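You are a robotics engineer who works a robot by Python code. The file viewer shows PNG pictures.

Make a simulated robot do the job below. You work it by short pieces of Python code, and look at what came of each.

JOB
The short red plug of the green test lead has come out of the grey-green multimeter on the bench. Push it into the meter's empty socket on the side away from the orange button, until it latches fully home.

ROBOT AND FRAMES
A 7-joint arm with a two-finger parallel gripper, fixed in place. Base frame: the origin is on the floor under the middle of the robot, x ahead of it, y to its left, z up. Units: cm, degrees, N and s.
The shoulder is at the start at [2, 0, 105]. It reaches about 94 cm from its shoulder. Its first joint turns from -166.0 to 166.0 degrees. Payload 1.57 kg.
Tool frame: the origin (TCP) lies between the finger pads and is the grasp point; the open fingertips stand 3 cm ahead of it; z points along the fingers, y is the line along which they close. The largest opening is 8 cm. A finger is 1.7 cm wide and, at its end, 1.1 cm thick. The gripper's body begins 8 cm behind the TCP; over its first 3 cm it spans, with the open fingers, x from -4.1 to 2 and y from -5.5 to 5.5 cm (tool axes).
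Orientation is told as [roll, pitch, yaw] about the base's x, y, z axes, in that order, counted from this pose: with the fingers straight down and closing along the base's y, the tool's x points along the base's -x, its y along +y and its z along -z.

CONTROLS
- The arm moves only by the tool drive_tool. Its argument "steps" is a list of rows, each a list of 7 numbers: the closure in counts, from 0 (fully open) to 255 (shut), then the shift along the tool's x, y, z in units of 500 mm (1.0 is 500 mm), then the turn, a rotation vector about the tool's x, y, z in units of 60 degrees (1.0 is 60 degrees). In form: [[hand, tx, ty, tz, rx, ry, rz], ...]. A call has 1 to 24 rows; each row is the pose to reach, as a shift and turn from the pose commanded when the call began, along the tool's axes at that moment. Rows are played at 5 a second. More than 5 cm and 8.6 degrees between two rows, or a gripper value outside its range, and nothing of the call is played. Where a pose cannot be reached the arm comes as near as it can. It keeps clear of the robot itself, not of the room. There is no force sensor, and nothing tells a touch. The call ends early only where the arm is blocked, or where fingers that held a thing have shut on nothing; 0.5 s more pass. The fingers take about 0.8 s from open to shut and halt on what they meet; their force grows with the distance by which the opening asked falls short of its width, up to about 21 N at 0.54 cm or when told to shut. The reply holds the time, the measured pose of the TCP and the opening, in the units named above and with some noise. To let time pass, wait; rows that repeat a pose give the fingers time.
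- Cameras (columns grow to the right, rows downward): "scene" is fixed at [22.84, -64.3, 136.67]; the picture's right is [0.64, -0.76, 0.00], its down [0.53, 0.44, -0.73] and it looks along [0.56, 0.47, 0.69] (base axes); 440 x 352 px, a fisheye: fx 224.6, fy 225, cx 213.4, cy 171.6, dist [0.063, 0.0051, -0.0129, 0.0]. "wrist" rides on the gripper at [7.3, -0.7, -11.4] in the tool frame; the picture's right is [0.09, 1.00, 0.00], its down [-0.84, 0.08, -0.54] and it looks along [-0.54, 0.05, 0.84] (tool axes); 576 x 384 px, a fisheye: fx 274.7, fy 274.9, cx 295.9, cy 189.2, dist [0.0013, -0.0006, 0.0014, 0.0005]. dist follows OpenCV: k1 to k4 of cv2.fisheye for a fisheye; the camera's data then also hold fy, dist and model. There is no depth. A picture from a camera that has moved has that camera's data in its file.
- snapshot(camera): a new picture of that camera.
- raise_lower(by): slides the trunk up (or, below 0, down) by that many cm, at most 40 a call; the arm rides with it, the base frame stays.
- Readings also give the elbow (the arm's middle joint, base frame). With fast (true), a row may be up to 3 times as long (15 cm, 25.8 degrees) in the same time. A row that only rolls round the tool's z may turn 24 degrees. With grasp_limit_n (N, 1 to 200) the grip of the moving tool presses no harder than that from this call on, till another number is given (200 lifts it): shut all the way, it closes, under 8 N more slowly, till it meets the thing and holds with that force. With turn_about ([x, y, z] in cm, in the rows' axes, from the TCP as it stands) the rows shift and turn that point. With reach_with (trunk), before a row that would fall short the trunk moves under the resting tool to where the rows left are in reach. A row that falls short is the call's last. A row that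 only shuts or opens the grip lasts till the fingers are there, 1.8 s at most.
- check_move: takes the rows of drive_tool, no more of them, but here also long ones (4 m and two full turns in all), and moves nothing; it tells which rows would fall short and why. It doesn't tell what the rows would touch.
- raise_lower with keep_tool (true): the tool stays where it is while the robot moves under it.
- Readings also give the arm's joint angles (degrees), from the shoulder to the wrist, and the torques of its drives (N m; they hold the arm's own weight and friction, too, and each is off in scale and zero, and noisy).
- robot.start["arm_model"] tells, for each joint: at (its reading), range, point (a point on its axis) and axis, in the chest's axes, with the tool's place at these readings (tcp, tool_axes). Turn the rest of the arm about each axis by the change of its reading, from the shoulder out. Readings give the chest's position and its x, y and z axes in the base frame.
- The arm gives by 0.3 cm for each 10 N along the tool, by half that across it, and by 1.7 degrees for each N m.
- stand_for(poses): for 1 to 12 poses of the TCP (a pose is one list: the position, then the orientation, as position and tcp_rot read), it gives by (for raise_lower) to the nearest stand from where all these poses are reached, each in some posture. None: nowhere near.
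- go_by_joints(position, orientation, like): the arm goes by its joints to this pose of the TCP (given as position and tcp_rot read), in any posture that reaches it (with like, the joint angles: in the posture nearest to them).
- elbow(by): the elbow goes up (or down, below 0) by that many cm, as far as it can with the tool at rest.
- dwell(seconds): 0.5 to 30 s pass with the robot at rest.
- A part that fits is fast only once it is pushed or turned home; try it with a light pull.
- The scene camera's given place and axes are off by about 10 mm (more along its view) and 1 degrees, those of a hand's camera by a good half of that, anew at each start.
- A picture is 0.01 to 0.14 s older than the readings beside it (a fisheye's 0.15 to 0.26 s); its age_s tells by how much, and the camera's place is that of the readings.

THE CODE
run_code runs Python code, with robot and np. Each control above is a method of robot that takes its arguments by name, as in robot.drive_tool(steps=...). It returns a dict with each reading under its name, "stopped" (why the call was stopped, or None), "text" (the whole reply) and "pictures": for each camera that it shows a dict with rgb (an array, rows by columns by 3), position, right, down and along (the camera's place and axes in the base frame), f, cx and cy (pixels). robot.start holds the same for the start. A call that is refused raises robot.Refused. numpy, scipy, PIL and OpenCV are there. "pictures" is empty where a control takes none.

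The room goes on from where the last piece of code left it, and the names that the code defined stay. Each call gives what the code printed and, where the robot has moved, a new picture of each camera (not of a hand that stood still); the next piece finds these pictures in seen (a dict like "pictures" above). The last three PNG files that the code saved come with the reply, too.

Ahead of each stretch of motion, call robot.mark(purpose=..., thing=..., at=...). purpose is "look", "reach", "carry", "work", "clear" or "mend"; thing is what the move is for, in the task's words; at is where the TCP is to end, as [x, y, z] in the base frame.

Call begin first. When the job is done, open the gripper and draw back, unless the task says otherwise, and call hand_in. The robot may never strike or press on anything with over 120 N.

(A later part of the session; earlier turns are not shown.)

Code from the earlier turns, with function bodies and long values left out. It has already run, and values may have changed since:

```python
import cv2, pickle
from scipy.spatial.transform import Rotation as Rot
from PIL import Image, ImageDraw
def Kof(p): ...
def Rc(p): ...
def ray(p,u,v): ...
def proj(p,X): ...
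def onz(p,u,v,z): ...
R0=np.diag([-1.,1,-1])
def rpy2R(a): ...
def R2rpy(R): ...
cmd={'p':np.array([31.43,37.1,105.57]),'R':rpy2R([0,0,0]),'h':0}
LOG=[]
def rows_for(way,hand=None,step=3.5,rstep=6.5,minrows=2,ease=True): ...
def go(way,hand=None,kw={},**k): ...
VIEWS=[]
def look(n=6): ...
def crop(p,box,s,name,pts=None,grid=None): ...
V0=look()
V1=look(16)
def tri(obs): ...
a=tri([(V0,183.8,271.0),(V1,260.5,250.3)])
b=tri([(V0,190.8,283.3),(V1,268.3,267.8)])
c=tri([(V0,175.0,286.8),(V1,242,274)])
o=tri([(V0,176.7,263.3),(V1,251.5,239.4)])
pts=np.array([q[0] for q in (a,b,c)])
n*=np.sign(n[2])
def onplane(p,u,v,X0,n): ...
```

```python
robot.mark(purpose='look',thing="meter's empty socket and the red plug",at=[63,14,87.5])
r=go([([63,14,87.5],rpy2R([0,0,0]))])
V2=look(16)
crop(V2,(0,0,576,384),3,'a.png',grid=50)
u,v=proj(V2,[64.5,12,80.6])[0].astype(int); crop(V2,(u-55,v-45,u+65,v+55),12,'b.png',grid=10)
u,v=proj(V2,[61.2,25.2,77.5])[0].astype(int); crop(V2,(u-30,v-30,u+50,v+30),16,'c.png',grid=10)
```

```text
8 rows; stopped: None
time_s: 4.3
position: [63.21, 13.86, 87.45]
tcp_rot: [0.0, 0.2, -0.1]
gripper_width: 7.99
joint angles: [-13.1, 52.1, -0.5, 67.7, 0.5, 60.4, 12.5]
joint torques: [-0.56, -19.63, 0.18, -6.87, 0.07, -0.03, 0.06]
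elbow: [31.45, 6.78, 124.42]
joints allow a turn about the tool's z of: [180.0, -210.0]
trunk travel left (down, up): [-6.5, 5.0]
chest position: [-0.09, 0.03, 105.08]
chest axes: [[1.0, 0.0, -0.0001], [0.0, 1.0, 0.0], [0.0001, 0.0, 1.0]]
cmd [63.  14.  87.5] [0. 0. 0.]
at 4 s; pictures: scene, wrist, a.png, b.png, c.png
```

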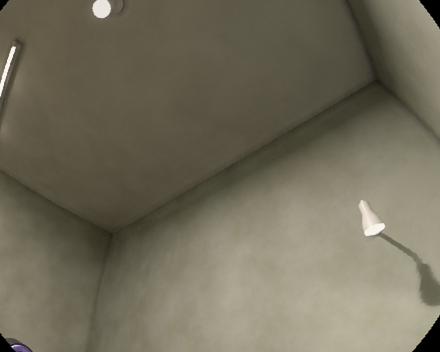

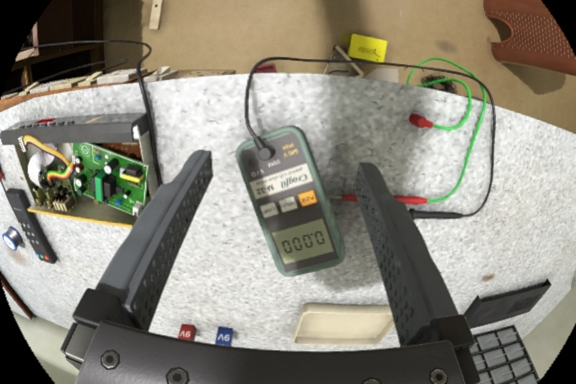

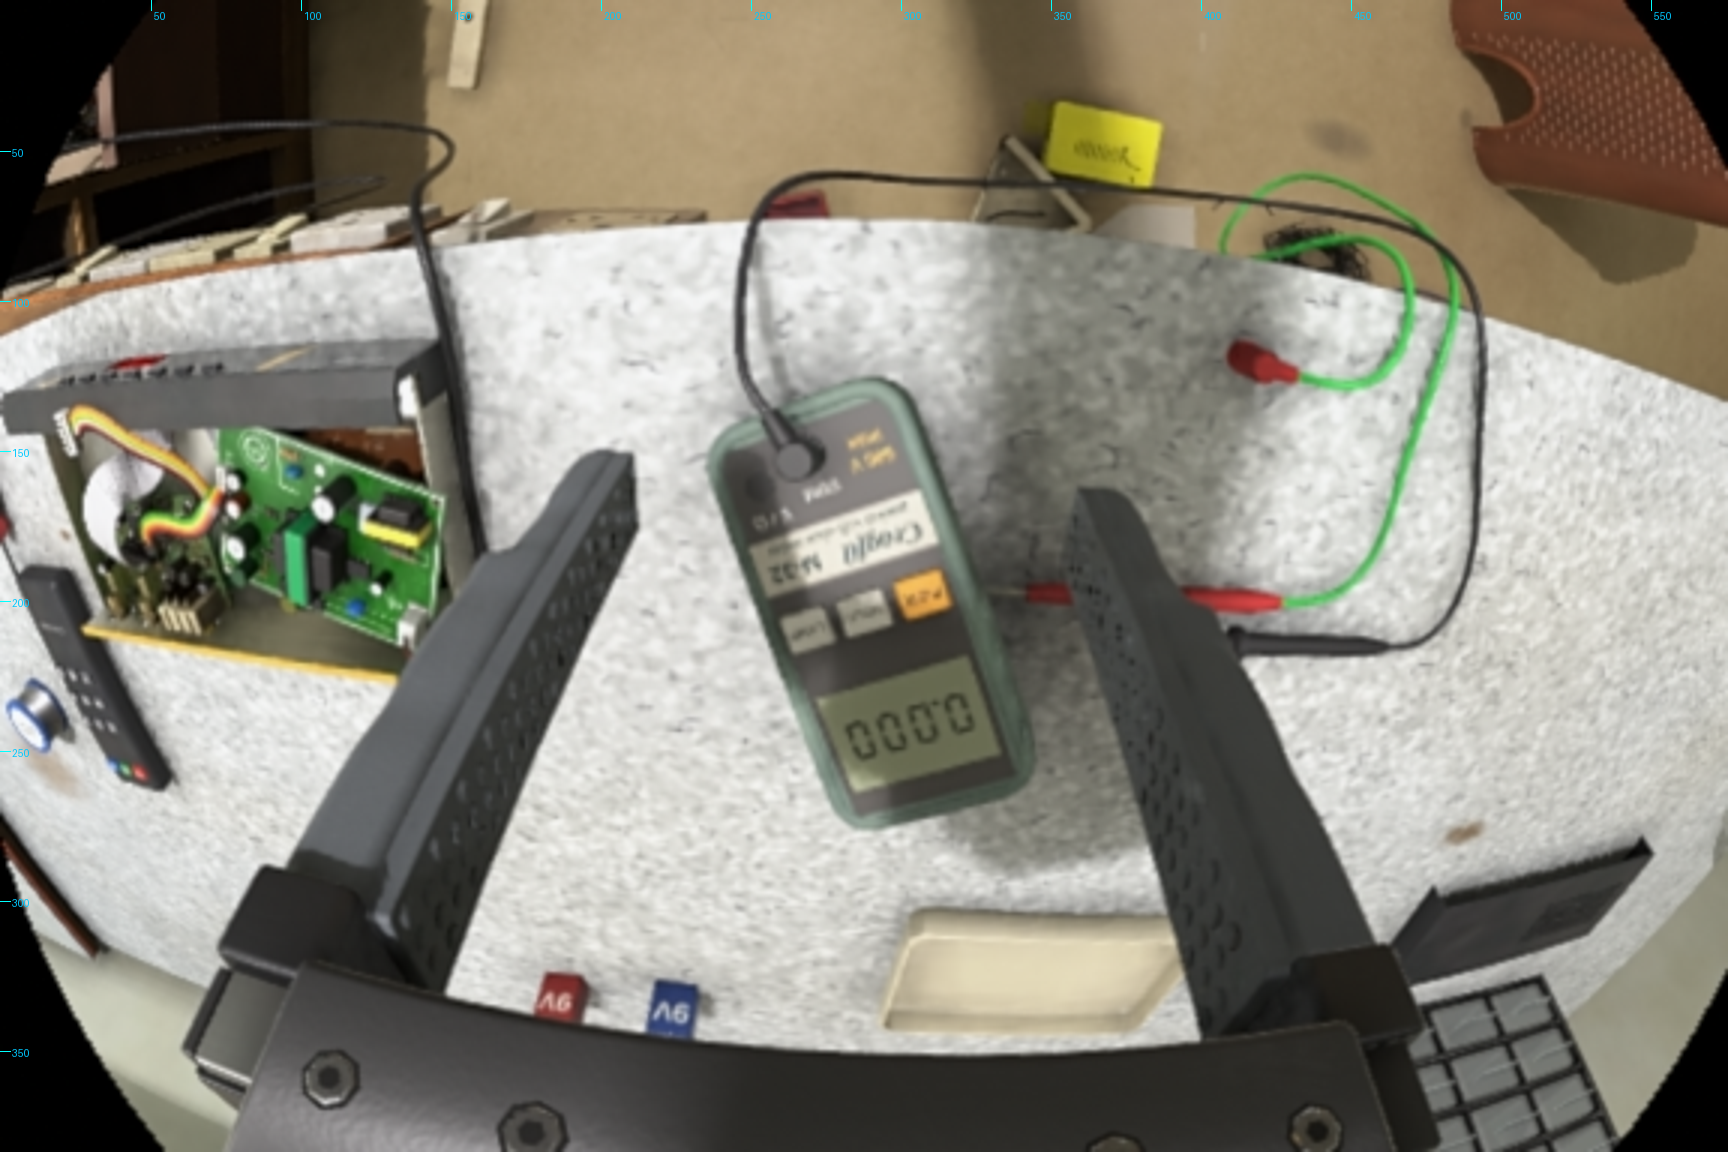

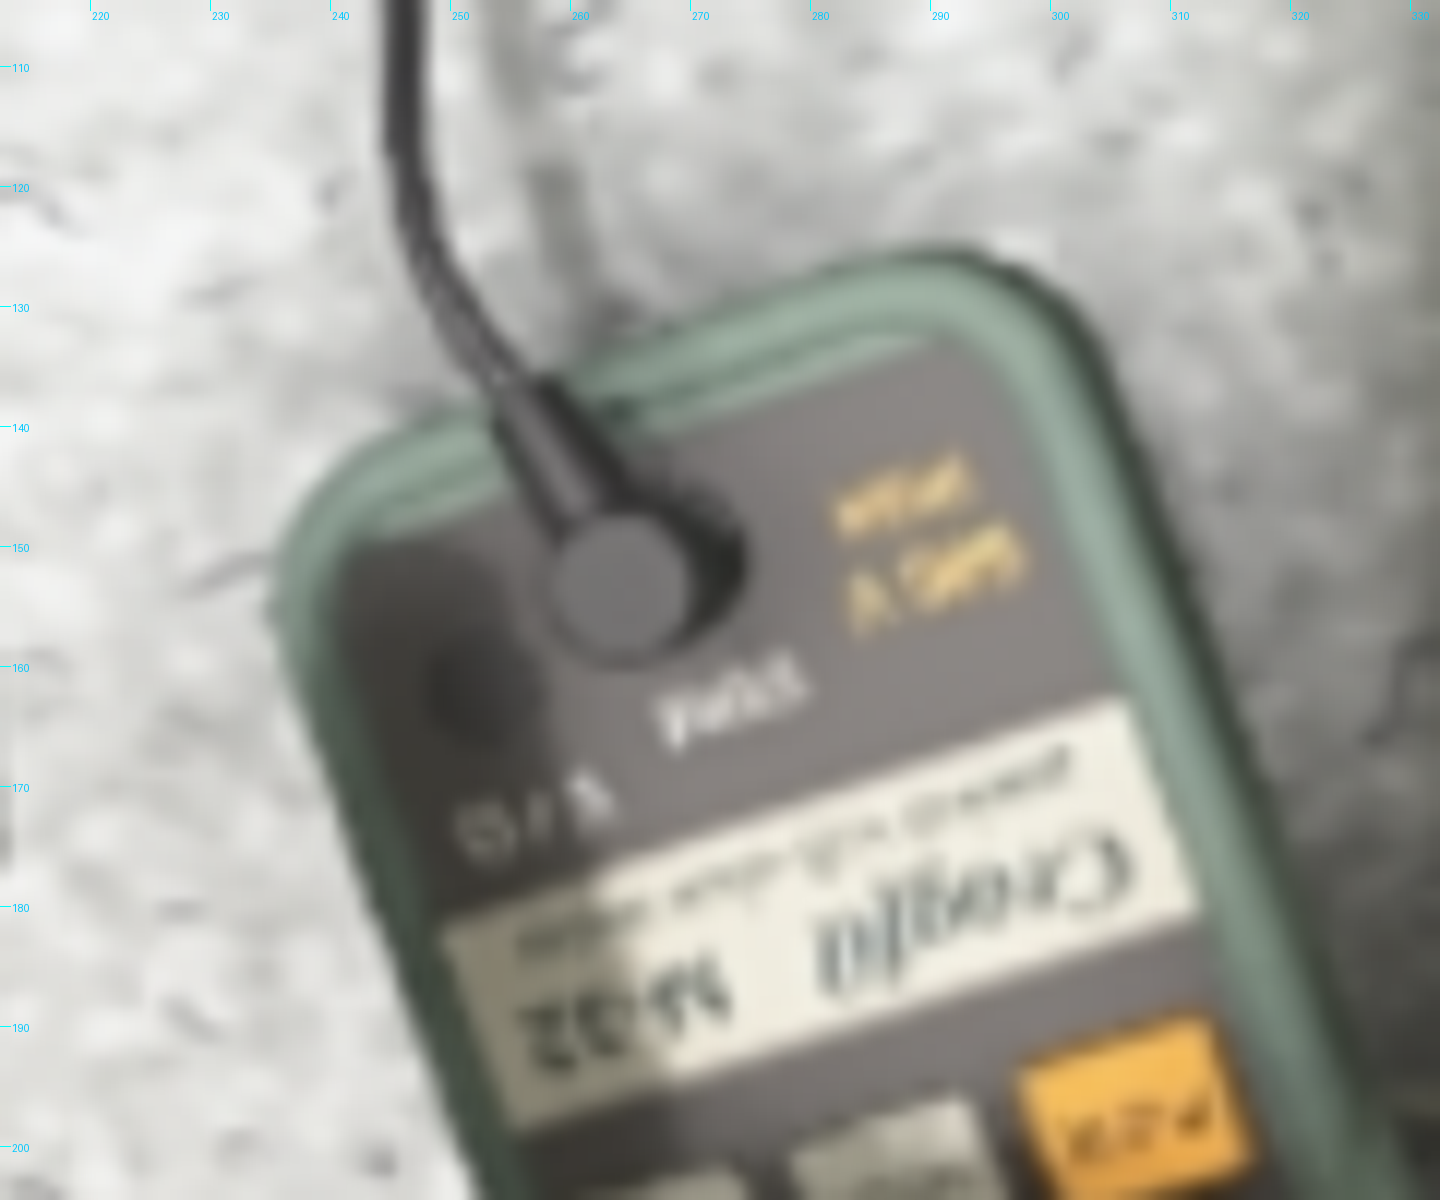

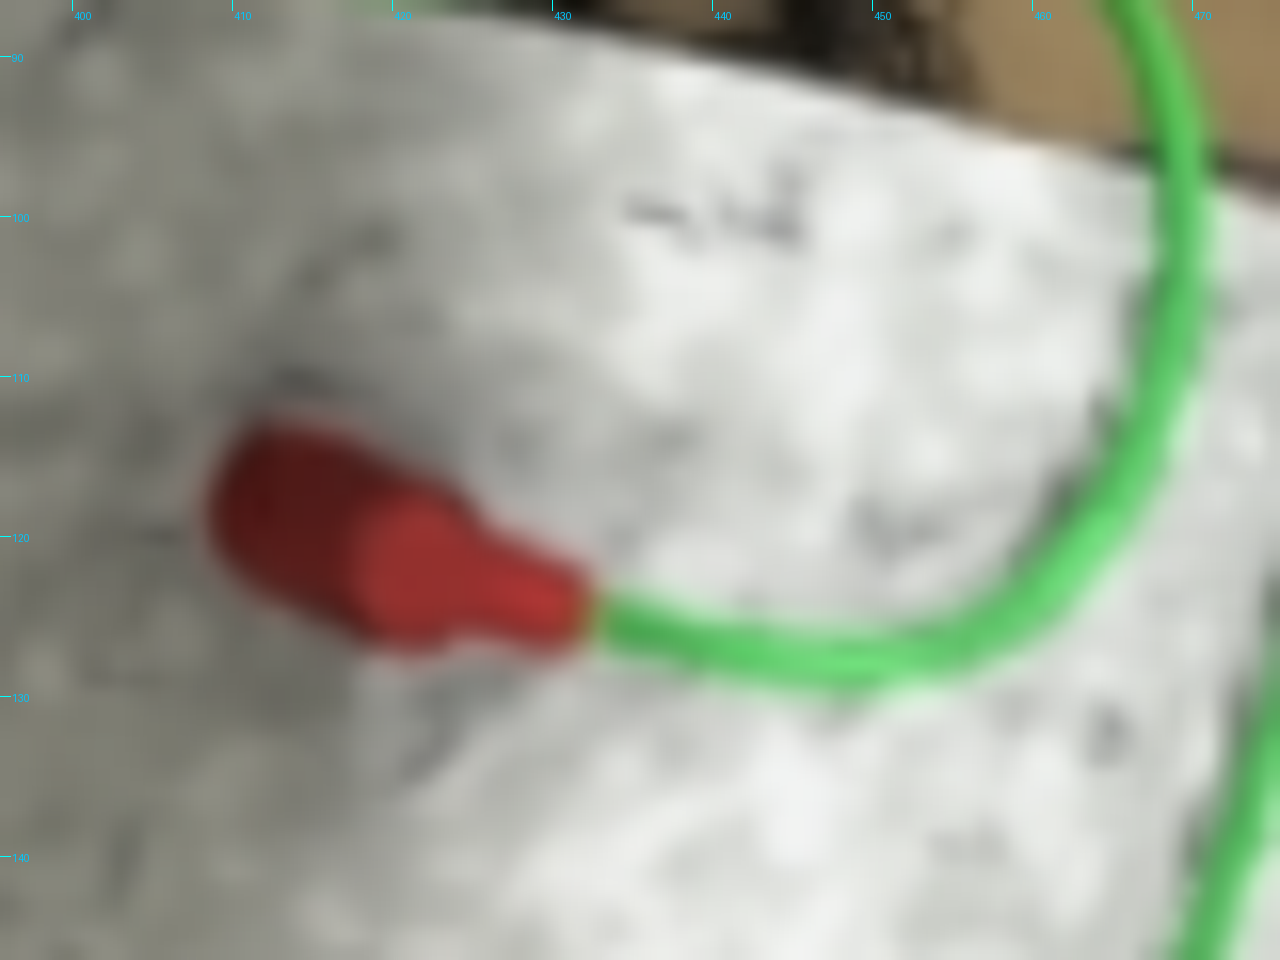

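```python
V2=look(40)
def enh(p,box,s,name,lo,hi,pts=None,grid=10,gam=1):
    q=dict(p); q['rgb']=(np.clip((p['rgbf']-lo)/(hi-lo),0,1)**gam*255).astype(np.uint8); crop(q,box,s,name,pts,grid)
enh(V2,(235,130,290,180),22,'a.png',20,140,grid=5,gam=0.8)
enh(V1,(210,200,245,230),32,'b.png',10,140,grid=5,gam=0.8)
crop(V2,(225,115,355,285),8,'c.png',grid=10)
print({k:v for k,v in V2.items() if 'rgb' not in k})
```

```text
{'position': array([55.9 , 13.23, 99.01]), 'right': array([-0.0913,  0.9959,  0.0016]), 'down': array([0.8383, 0.0759, 0.5399]), 'along': array([ 0.5376,  0.0507, -0.8417]), 'f': 274.7, 'cx': 295.9, 'cy': 189.2, 'fy': 274.9, 'dist': array([ 0.0013, -0.0006,  0.0014,  0.0005]), 'model': 'fisheye', 'age_s': 0.216, 'cmd': {'p': array([63. , 14. , 87.5]), 'R': array([[-1.,  0.,  0.],
       [ 0.,  1.,  0.],
       [ 0.,  0., -1.]]), 'h': 0}, 'sd': array([3.55271368e-14, 7.10542736e-15, 9.94759830e-14])}
at 4 s; pictures: a.png, b.png, c.png
```

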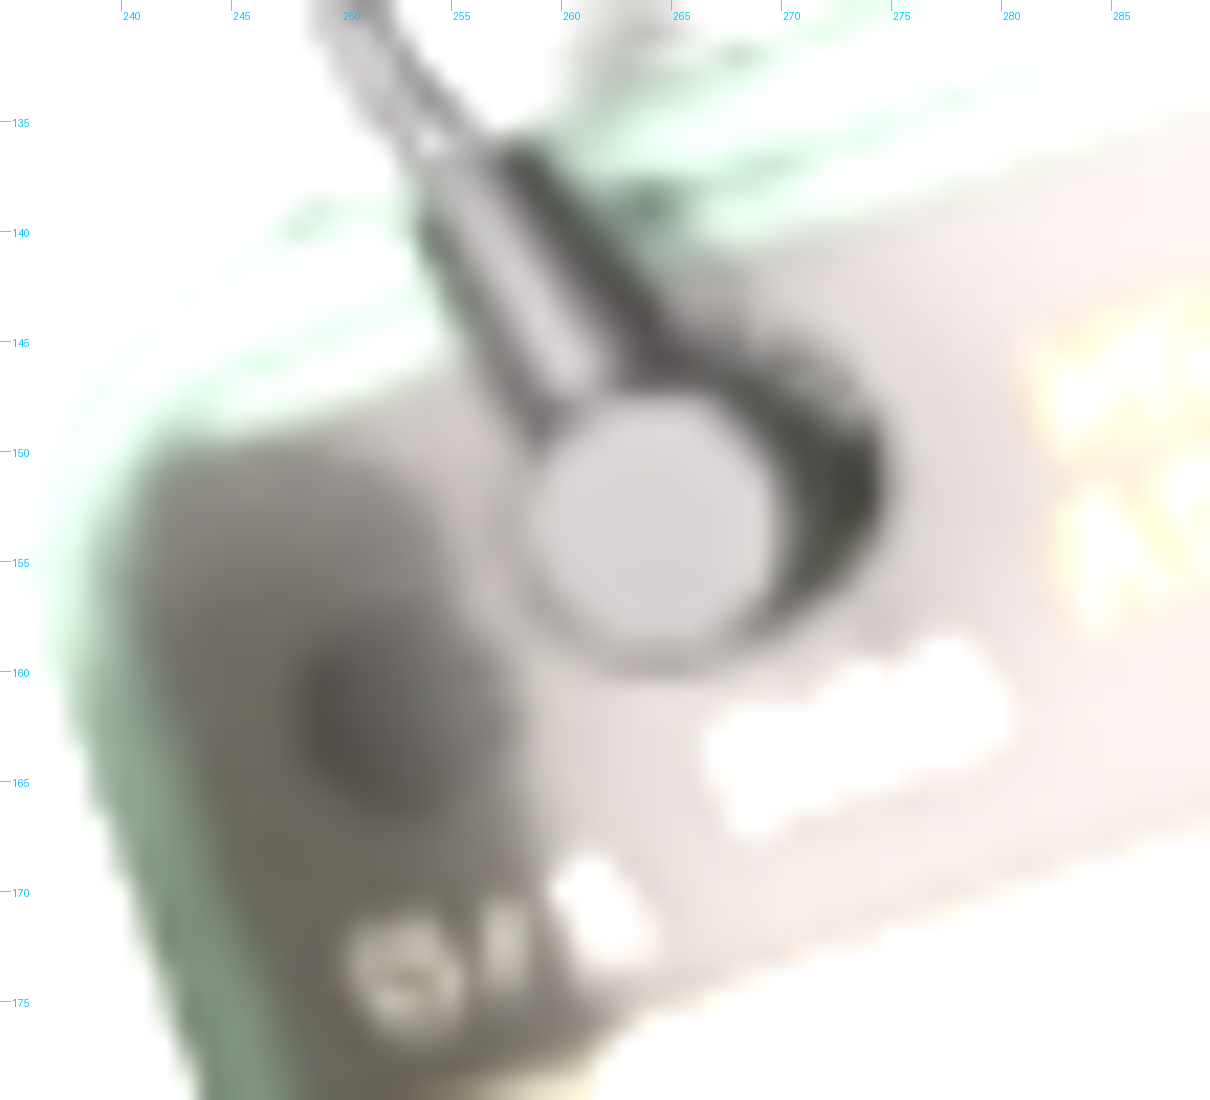

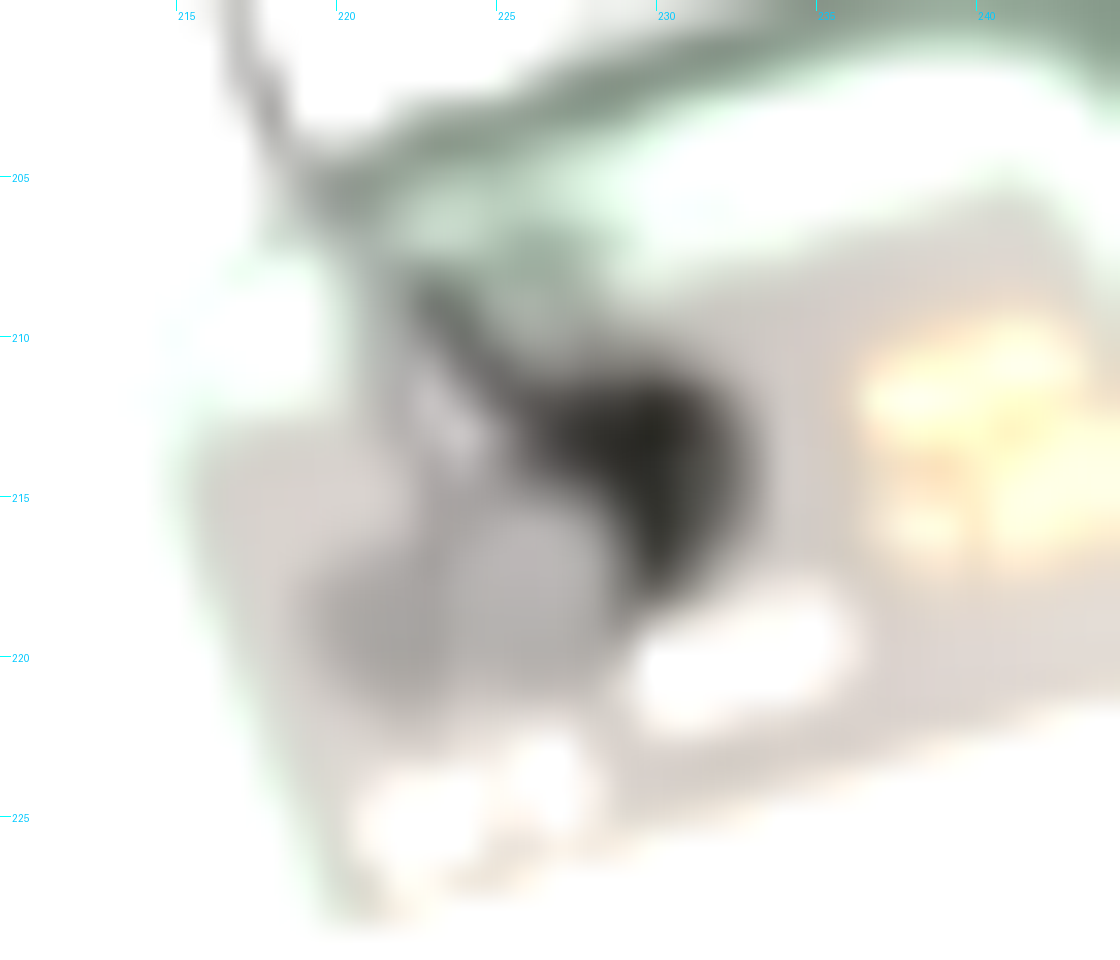

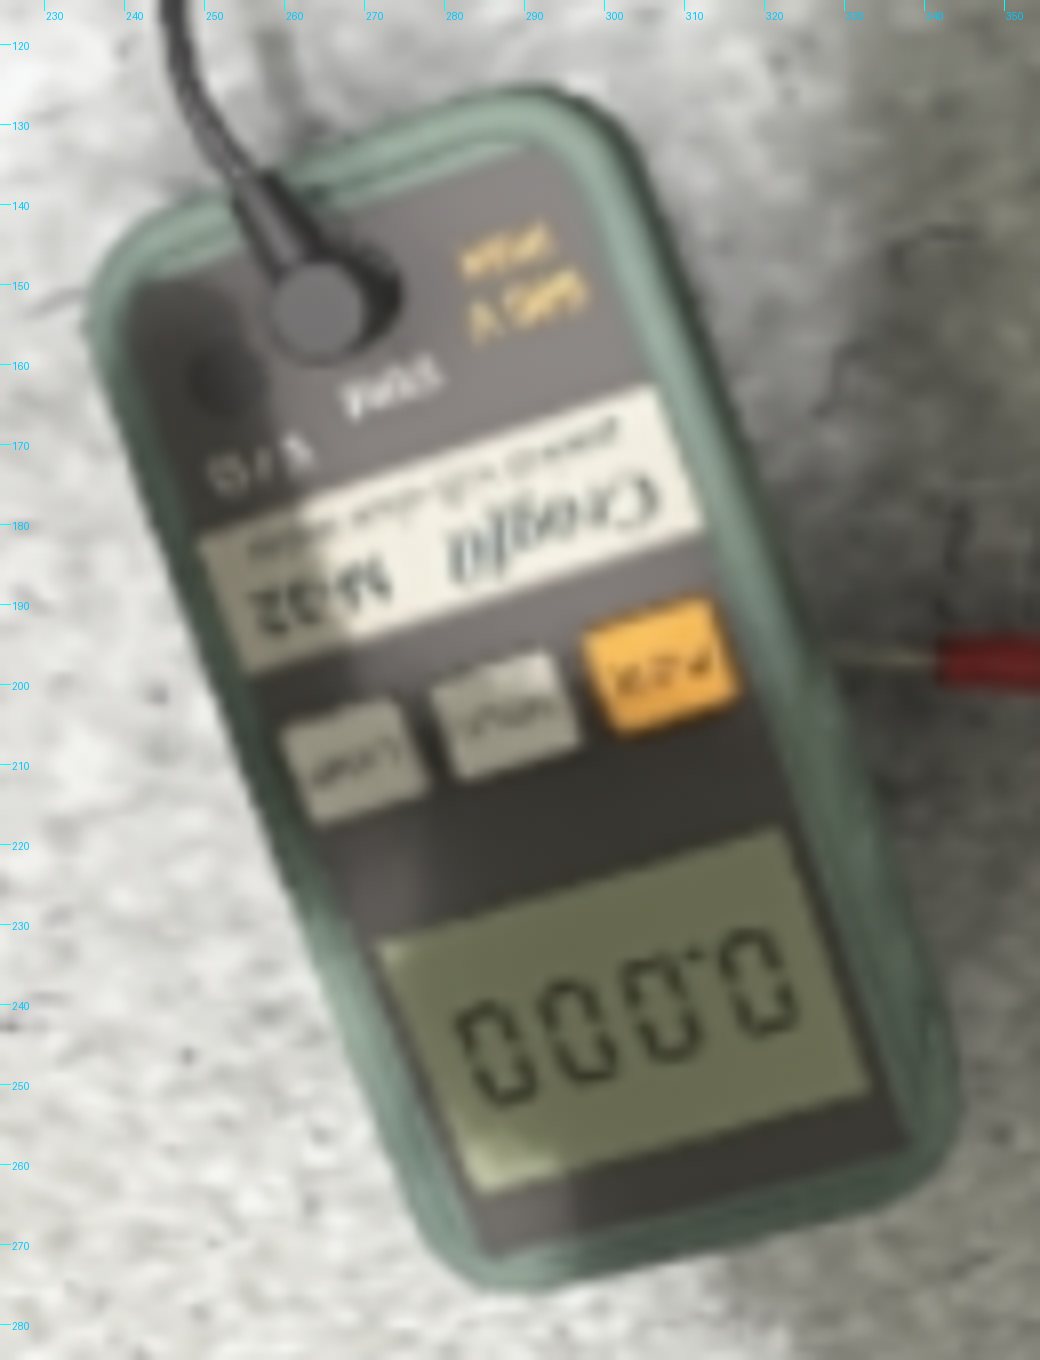

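```python
F={'lab1':[(V2,249,182),(V1,221.2,229.6)],'lab2':[(V2,306.3,162.6),(V1,249.3,220.6)],'lab3':[(V2,312.3,180.2),(V1,253.7,230.6)],'lab4':[(V2,255,198.7),(V1,224.8,239)],
'lcd1':[(V2,322,217.6),(V1,260.5,250.3),(V0,183.8,271.0)],'lcd2':[(V2,333.5,250.7),(V1,268.3,267.8),(V0,190.8,283.3)],'lcd3':[(V2,284,263.8),(V1,242,274),(V0,175.0,286.8)],'lcd4':[(V2,271.5,232.3),(V1,234.3,256.6)],
'blktop':[(V2,264.2,153.3),(V1,225.9,218.1)],'sock':[(V2,253,162),(V1,222,219.2)],
'redtop':[(V2,422,122),(V1,320.8,194.5),(V0,220.7,234)],'redbot':[(V2,414,118.3),(V1,319.4,189.5),(V0,221.8,230.3)],'redrel':[(V2,432,124.8),(V1,330.3,194.2),(V0,228,233.7)],
'blkrel':[(V2,256,137.7),(V1,221.8,208.7)]}
X={}
for k,o in F.items():
    X[k],e=tri(o); print(k,X[k].round(2),e)
pl=np.array([X[k] for k in X if k[:3] in('lab','lcd')]); c0=pl.mean(0); n=np.linalg.svd(pl-c0)[2][2]; n*=np.sign(n[2])
print(n,np.degrees(np.arccos(n[2])),np.degrees(np.arctan2(-n[1],-n[0])),((pl-c0)@n).round(2))
for k in ('blktop','sock','blkrel'): print(k,(X[k]-c0)@n)
S=onplane(V2,253,162,c0,n); B=X['blktop']-n*((X['blktop']-c0)@n); print(S,B,np.linalg.norm(S-B),proj(V2,B),proj(V1,B))
e=X['lab2']-X['lab1']+X['lab3']-X['lab4']+X['lcd1']-X['lcd4']+X['lcd2']-X['lcd3']; e/=np.linalg.norm(e); print(e,np.degrees(np.arctan2(e[1],e[0])))
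def rect(p,O,ex,ey,half,res):
    g=np.arange(-half,half,res); xx,yy=np.meshgrid(g,g); Pw=O+xx.reshape(-1,1)*ex+yy.reshape(-1,1)*ey
    uv=proj(p,Pw).astype(np.float32); return cv2.remap(p['rgbf'].astype(np.float32),uv[:,0].reshape(xx.shape),uv[:,1].reshape(xx.shape),cv2.INTER_CUBIC)
ex=-(e-n*(e@n)); ex/=np.linalg.norm(ex); ey=np.cross(ex,n)
im=np.hstack([rect(p,B-ey*1,ex,ey,4,0.01) for p in (V1,V2)])
Image.fromarray((np.clip(im/200,0,1)**.8*255).astype(np.uint8)).save('a.png')
g=V2['rgbf']@[.299,.587,.114]; q=dict(V2); q['rgbf']=np.dstack([g]*3); enh(q,(400,105,440,135),30,'b.png',20,160,grid=5)
```

```text
lab1 [67.73 10.5  79.95] [array([0.1, 0.1]), array([-0.1, -0. ])]
lab2 [65.53 14.92 79.93] [array([-0.5, -0.5]), array([0.3, 0.2])]
lab3 [66.78 15.58 80.53] [array([0.3, 0.4]), array([-0.2, -0.2])]
lab4 [68.73 11.15 80.86] [array([0.5, 0.3]), array([-0.2, -0.2])]
lcd1 [69.46 16.68 81.85] [array([1. , 1.1]), array([-0.5, -0.1]), array([ 0. , -0.3])]
lcd2 [72.28 18.01 82.76] [array([0.7, 1.3]), array([-0.3, -0.1]), array([-0. , -0.4])]
lcd3 [73.99 13.94 83.1 ] [array([0.7, 2. ]), array([-0.1,  0. ]), array([-0.1, -0.8])]
lcd4 [71.35 12.66 81.86] [array([0.4, 0.5]), array([-0.2, -0.3])]
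blktop [64.5  11.71 81.03] [array([-0.5, -0.3]), array([0.2, 0.1])]
sock [66.09 10.7  79.46] [array([-0.5, -0.3]), array([0.3, 0.1])]
redtop [61.6  24.84 77.58] [array([ 0.4, -0.8]), array([-0.9,  0.2]), array([0.5, 0.2])]
redbot [61.77 24.74 76.14] [array([ 0.8, -0.7]), array([-1.1,  0.8]), array([ 0.5, -0.3])]
redrel [61.8  26.26 77.05] [array([ 0.8, -1. ]), array([-1.4,  0.4]), array([0.7, 0.1])]
blkrel [63.8  10.92 79.86] [array([-0.7, -0.3]), array([0.4, 0.2])]
[-0.35501955 -0.1258958   0.92634301] 22.128251730558425 19.525347123197083 [-0.22 -0.01  0.02  0.19  0.15 -0.17  0.05 -0.  ]
blktop 1.7767129897751401
sock -0.1150934885112887
blkrel 1.0378750495398128
[66.05284428 10.75199887 79.57518701] [65.12954826 11.93441161 79.38203248] 1.5125753170625353 [[268.3968494  151.57795399]] [[230.06193471 214.6995162 ]]
[-0.41541289  0.90889058 -0.03674302] 114.56300287286564
at 4 s; pictures: a.png, b.png
```

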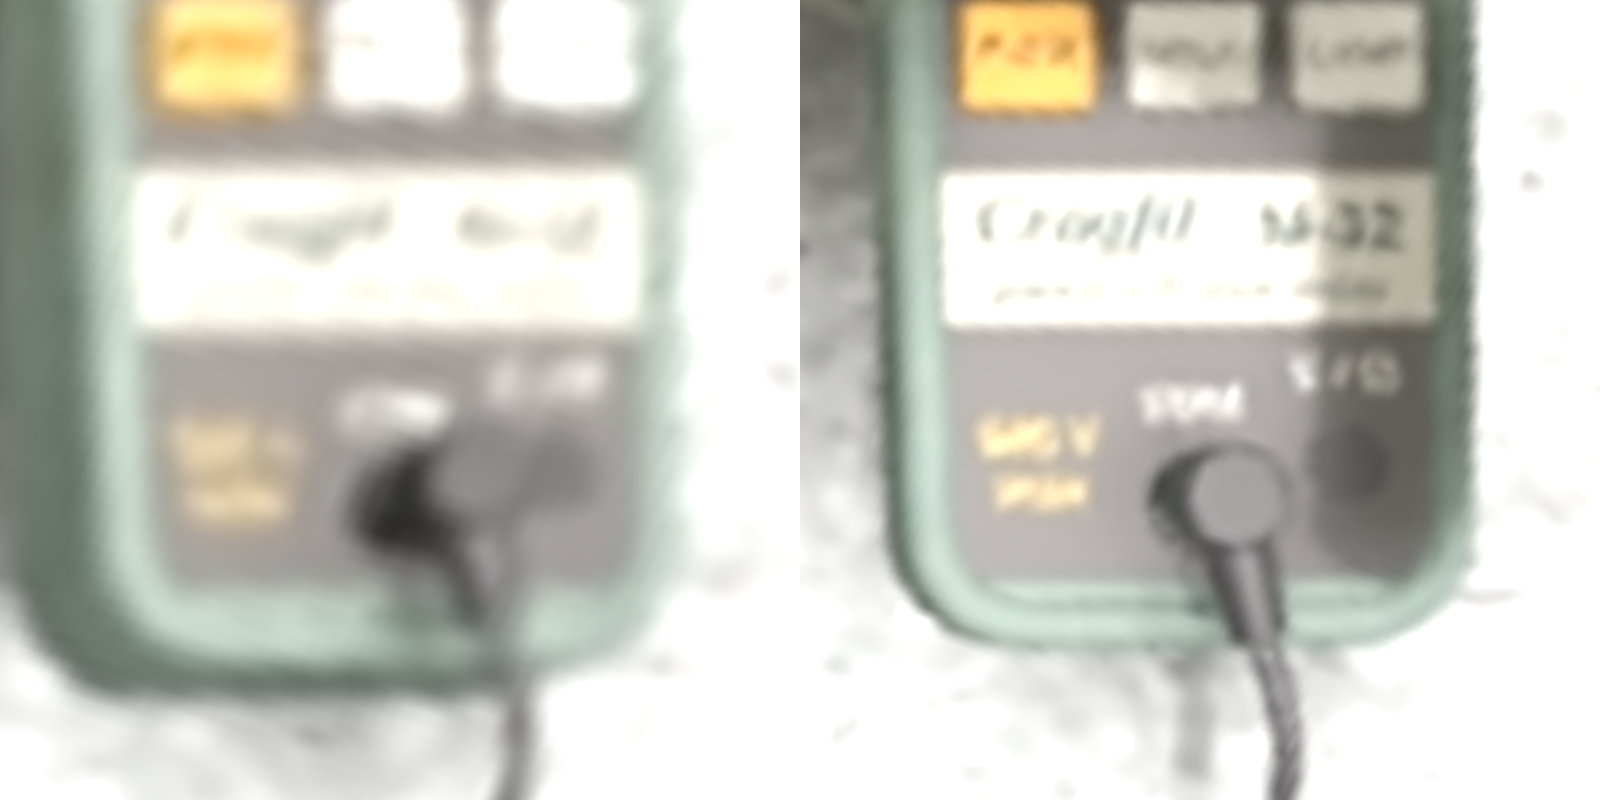

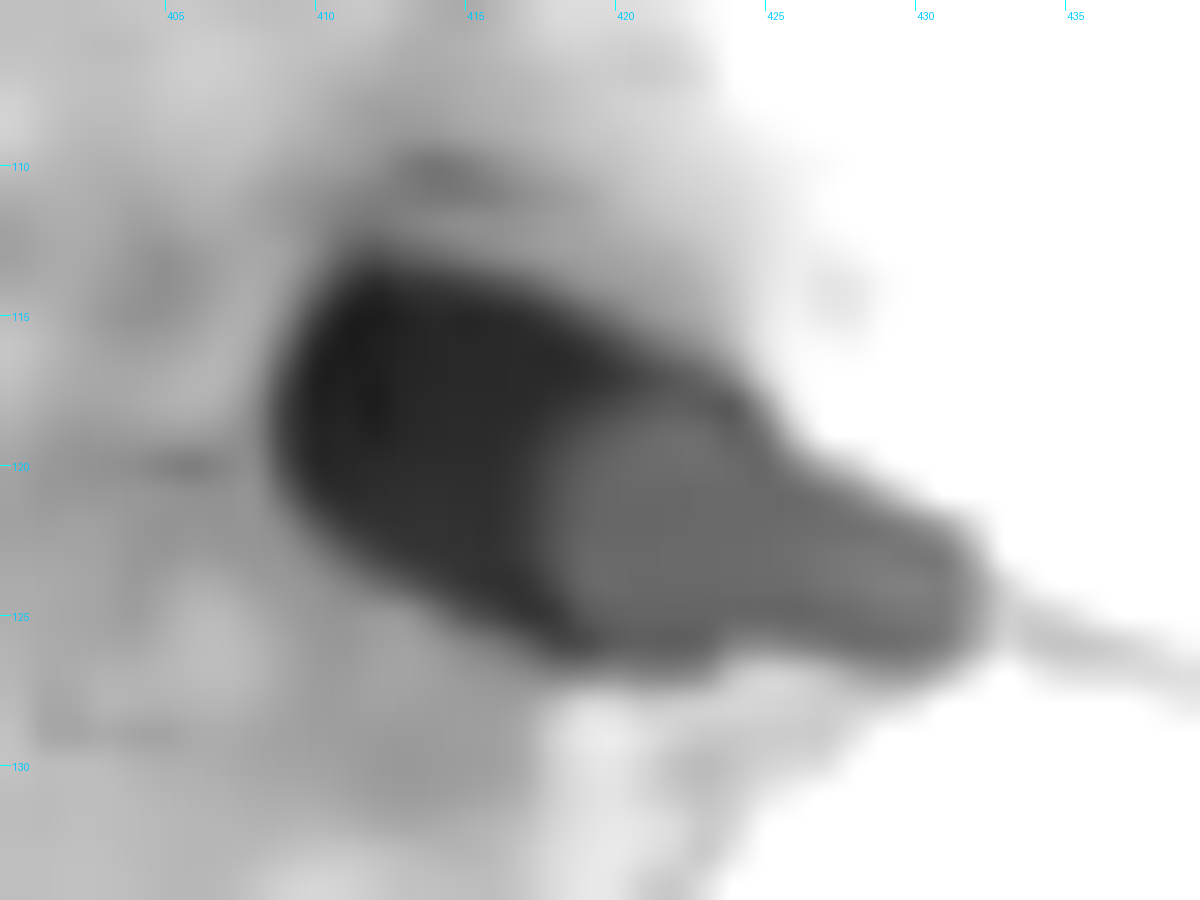

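```python
for V,rr in ((V0,robot.start),(V1,LOG[0][1]),(V2,LOG[1][1])):
    R=rpy2R(rr['tcp_rot']); print((R.T@(V['position']-np.array(rr['position']))).round(2), (R.T@Rc(V)).T.round(4).tolist())
print({k:v for k,v in LOG[1][1]['pictures'].get('wrist',{}).items() if k!='rgb'})
R=rpy2R(LOG[1][1]['tcp_rot']); t=np.array(LOG[1][1]['position'])
tips=np.array([[x,s*y,z] for s in(-1,1) for x in(-.85,.85) for y,z in((4,3),(5.1,3),(4,2),(4,1),(4,0))])
uv=proj(V2,t+tips@R.T)
enh(V2,(165,135,235,215),12,'a.png',0,200,pts=uv,gam=.7)
enh(V2,(340,150,410,230),12,'b.png',0,200,pts=uv,gam=.7)
Image.fromarray(np.hstack([np.array(Image.open(f)) for f in('a.png','b.png')])).save('c.png')
def tiltR(n,yaw):
    ax=np.cross([0,0,1],n); return Rot.from_rotvec(ax/np.linalg.norm(ax)*np.arccos(n[2])).as_matrix()@rpy2R([0,0,yaw])
def rel(p,R,h=0): return [h]+list(map(float,cmd['R'].T@(np.array(p)-cmd['p'])/50))+list(map(float,Rot.from_matrix(cmd['R'].T@R).as_rotvec(degrees=True)/60))
Rg=rpy2R([0,0,100]); Ri=tiltR(n,98)
print(robot.check_move(steps=[rel([61.6,24.4,84.5],Rg),rel([61.6,24.4,79.7],Rg),rel([61.6,24.4,86],Rg),rel(S+6*n,Ri),rel(S+3*n,Ri)])['text'])
import os; os.remove('a.png'); os.remove('b.png')
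```

```text
[  7.26  -0.65 -11.59] [[0.0893, 0.996, 0.0026], [-0.8367, 0.0764, -0.5423], [-0.5404, 0.0463, 0.8402]]
[  7.29  -0.72 -11.67] [[0.0908, 0.9959, -0.0009], [-0.8365, 0.0758, -0.5427], [-0.5404, 0.05, 0.84]]
[  7.35  -0.64 -11.53] [[0.093, 0.9957, -0.0013], [-0.8362, 0.0774, -0.5429], [-0.5404, 0.0516, 0.8398]]
{}
every row is in reach
at 4 s; pictures: scene, wrist, c.png
```

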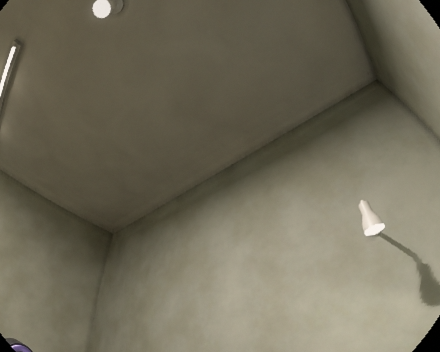

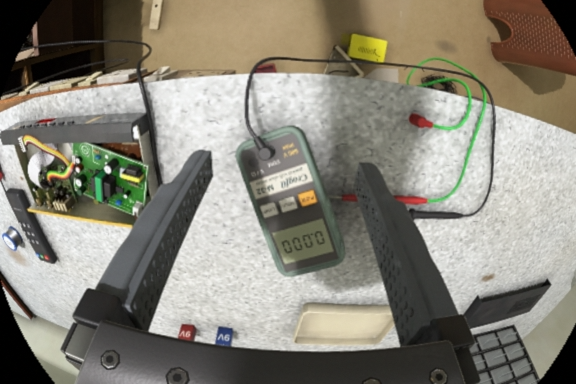

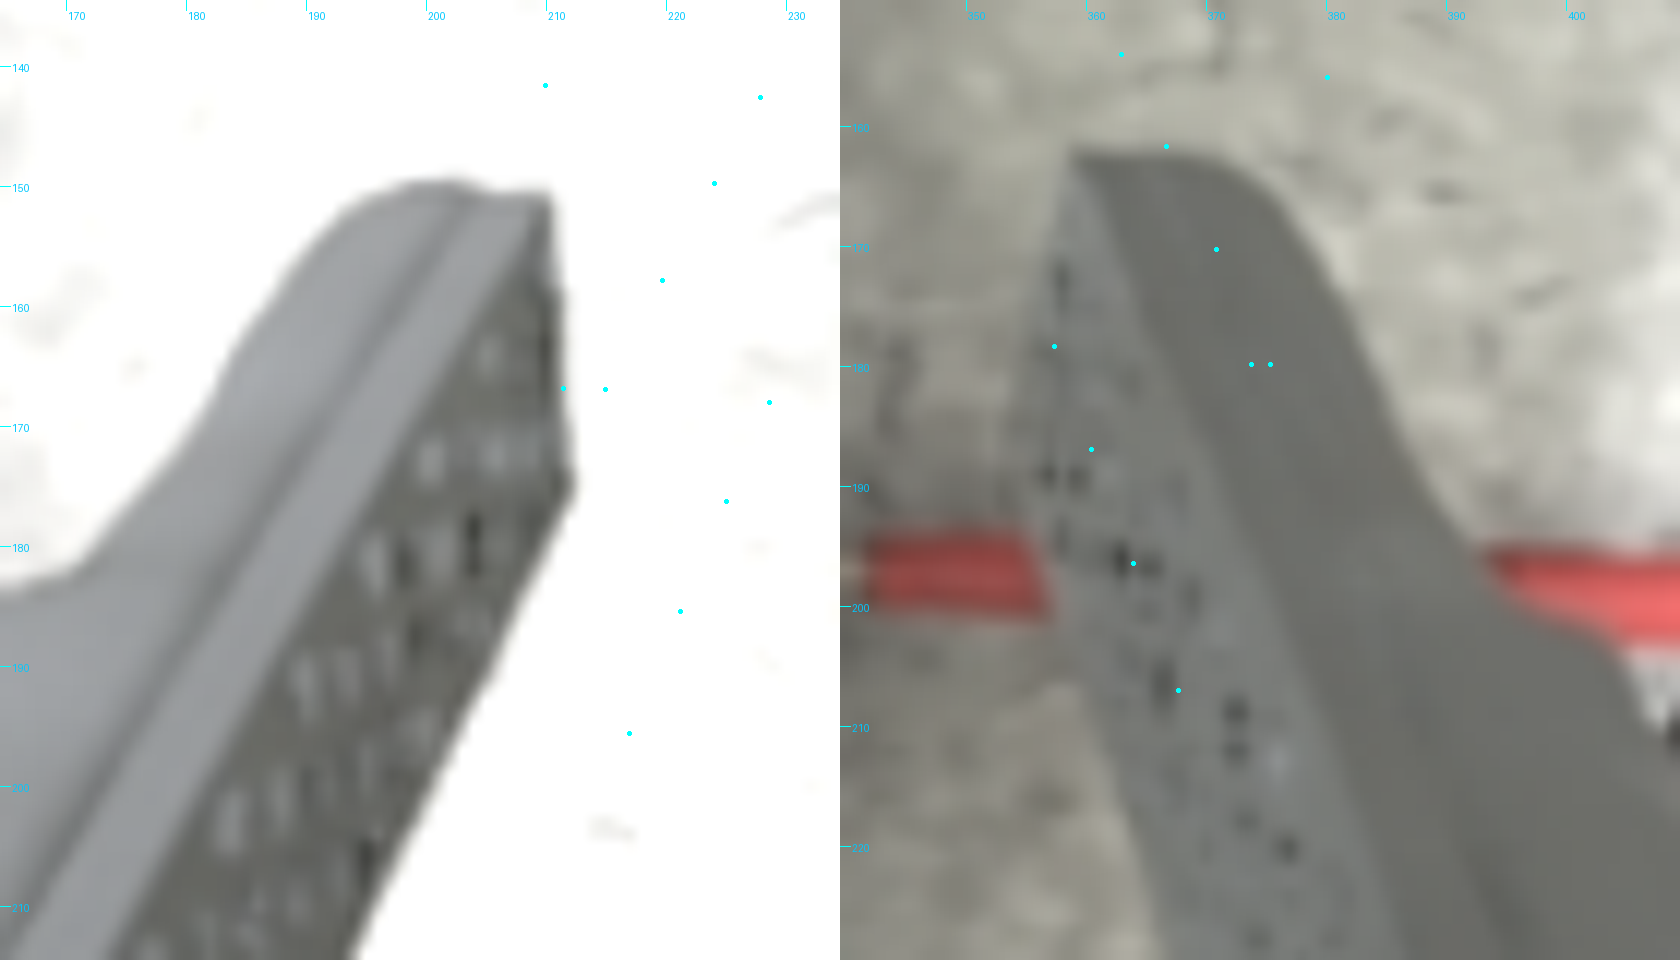

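```python
robot.mark(purpose='reach',thing='short red plug of the green test lead',at=[61.6,24.4,84.3])
r=go([([61.6,24.4,84.3],Rg)],hand=165,rstep=7.8)
V3=look(30)
crop(V3,(0,0,576,384),3,'a.png',grid=50)
enh(V3,(235,95,345,205),12,'b.png',0,220,gam=.8)
```

```text
17 rows; stopped: None
time_s: 8.1
position: [61.55, 24.32, 84.26]
tcp_rot: [0.1, 0.1, 99.7]
gripper_width: 2.81
joint angles: [-12.2, 59.1, 20.0, 62.5, -19.6, 61.6, -67.3]
joint torques: [-0.58, -20.29, 2.05, -7.15, 0.14, -0.1, 0.07]
elbow: [33.74, 7.92, 120.89]
joints allow a turn about the tool's z of: [270.0, -120.0]
trunk travel left (down, up): [-6.5, 5.0]
chest position: [-0.1, 0.03, 105.08]
chest axes: [[1.0, 0.0, 0.0], [0.0, 1.0, 0.0], [0.0, 0.0, 1.0]]
cmd [61.6 24.4 84.3] [  0.   0. 100.]
at 8 s; pictures: scene, wrist, a.png, b.png
```

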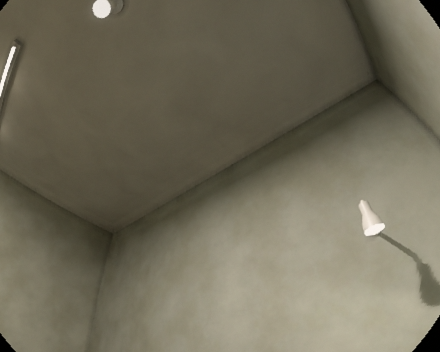

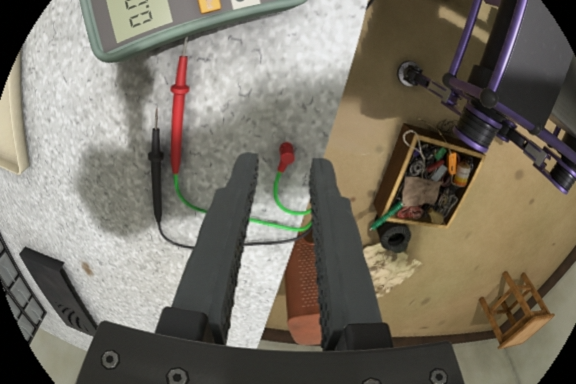

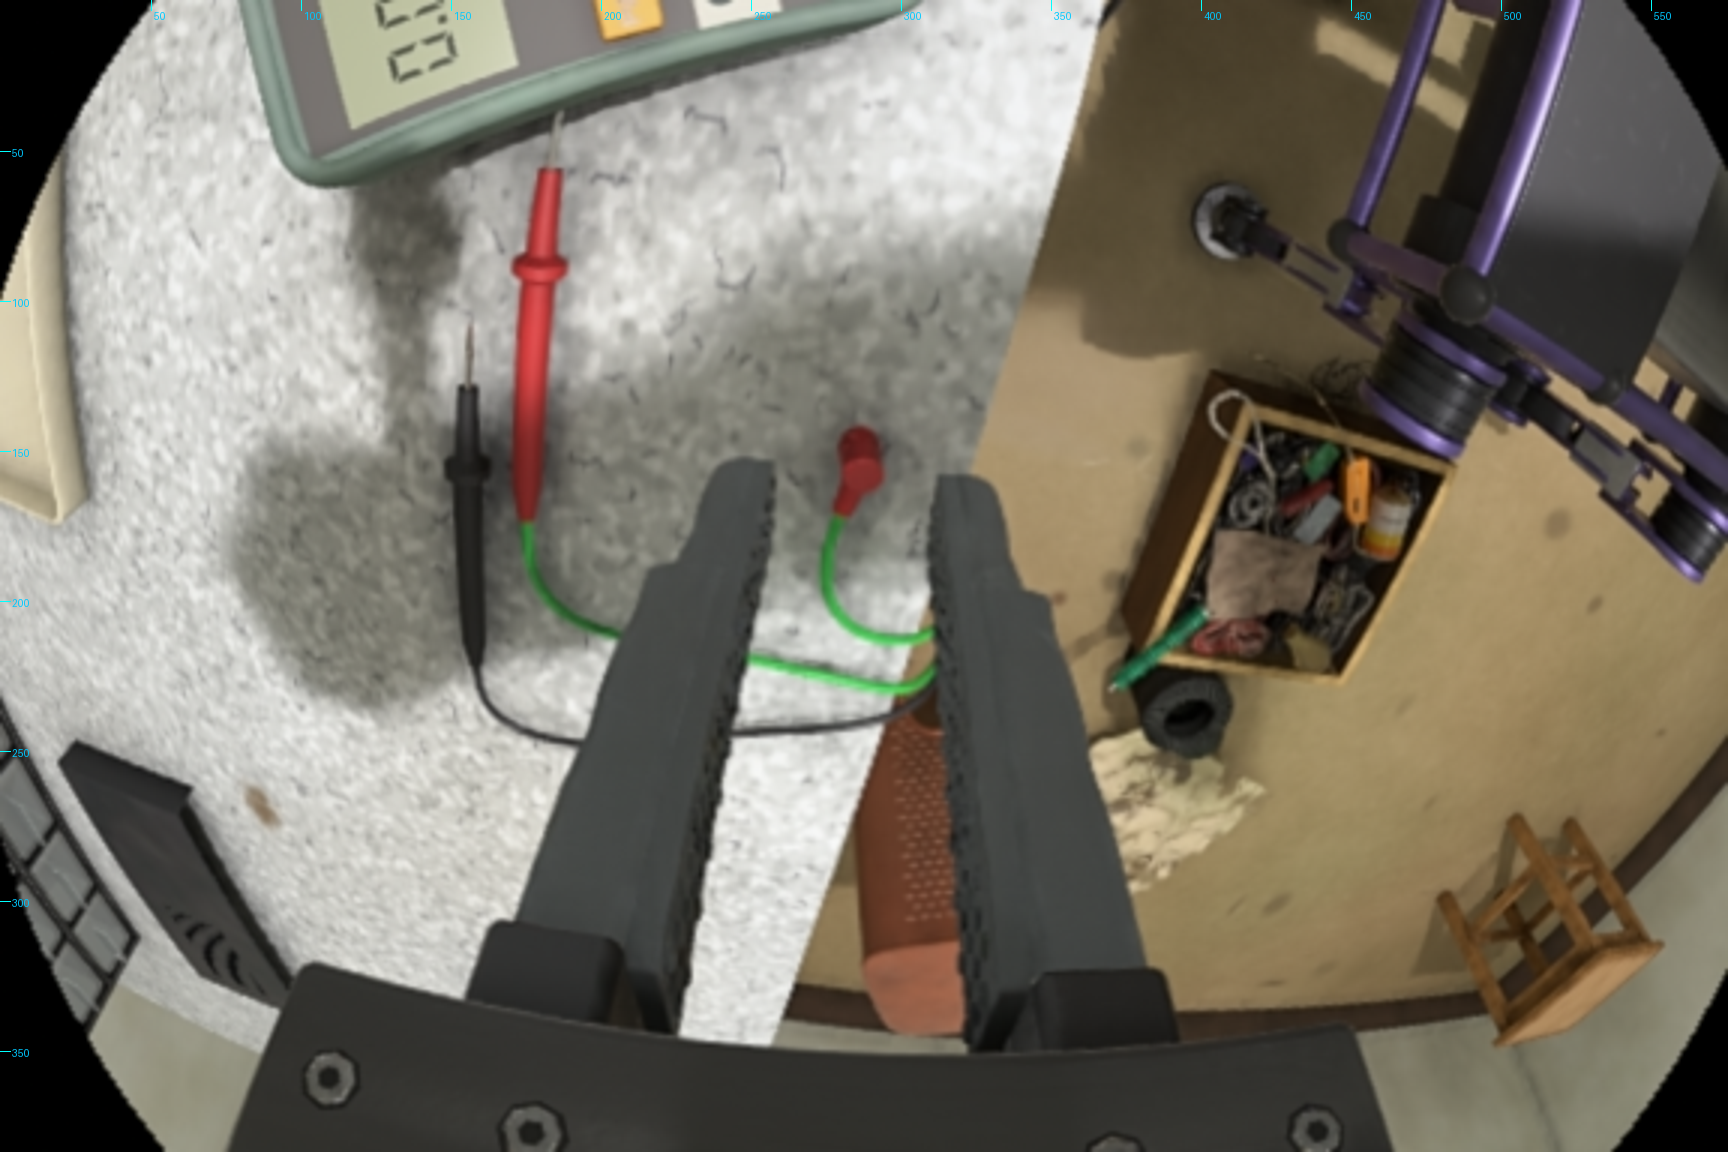

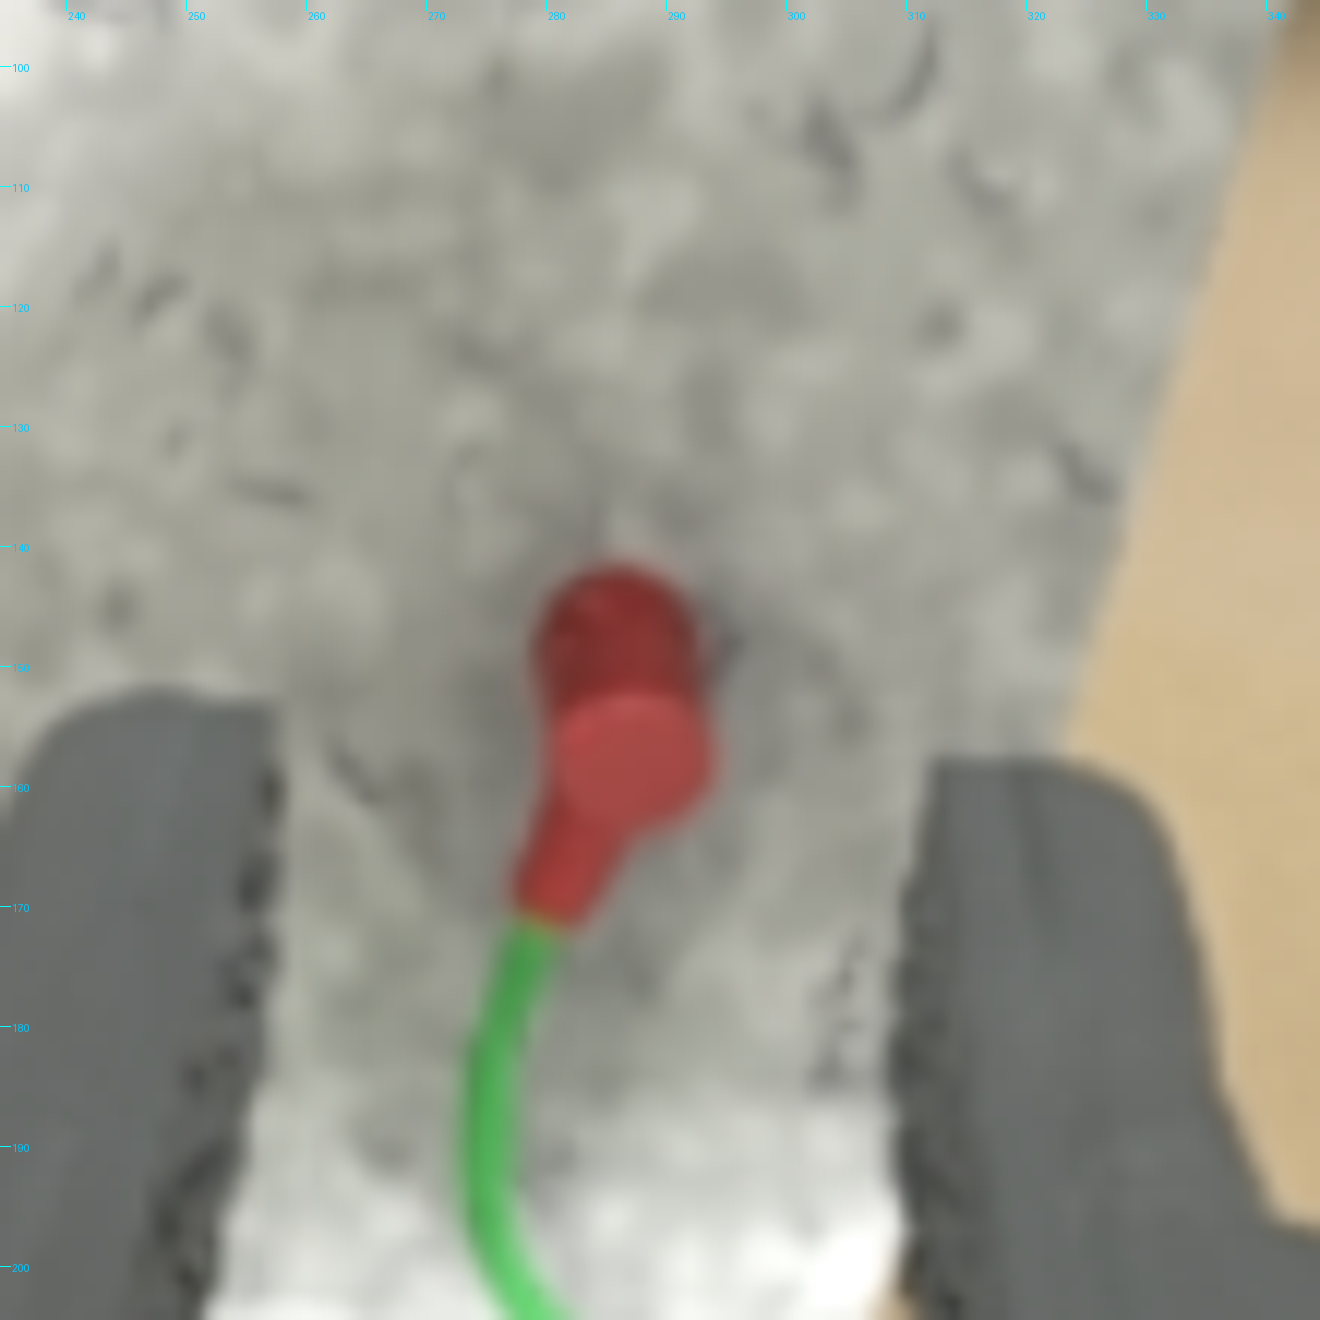

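```python
from scipy.optimize import least_squares
from scipy import ndimage as ndi
def gray(p): return (p['rgbf']@[.299,.587,.114]).astype(np.float32)
def ortho(p,z,x0=55,x1=85,y0=0,y1=50,res=0.05,img=None):
    xs=np.arange(x0,x1,res); ys=np.arange(y0,y1,res); yy,xx=np.meshgrid(ys,xs)
    uv=proj(p,np.c_[xx.ravel(),yy.ravel(),np.full(xx.size,z)]).astype(np.float32)
    return cv2.remap(p['rgbf'].astype(np.float32) if img is None else img,uv[:,0].reshape(xx.shape),uv[:,1].reshape(xx.shape),cv2.INTER_CUBIC)
Os=[ortho(p,76.2) for p in (V0,V1,V2,V3)]
Image.fromarray(np.clip(np.vstack([np.hstack(Os[:2]),np.hstack(Os[2:])]),0,255).astype(np.uint8)).save('a.png')
```

```text
at 8 s; pictures: a.png
```

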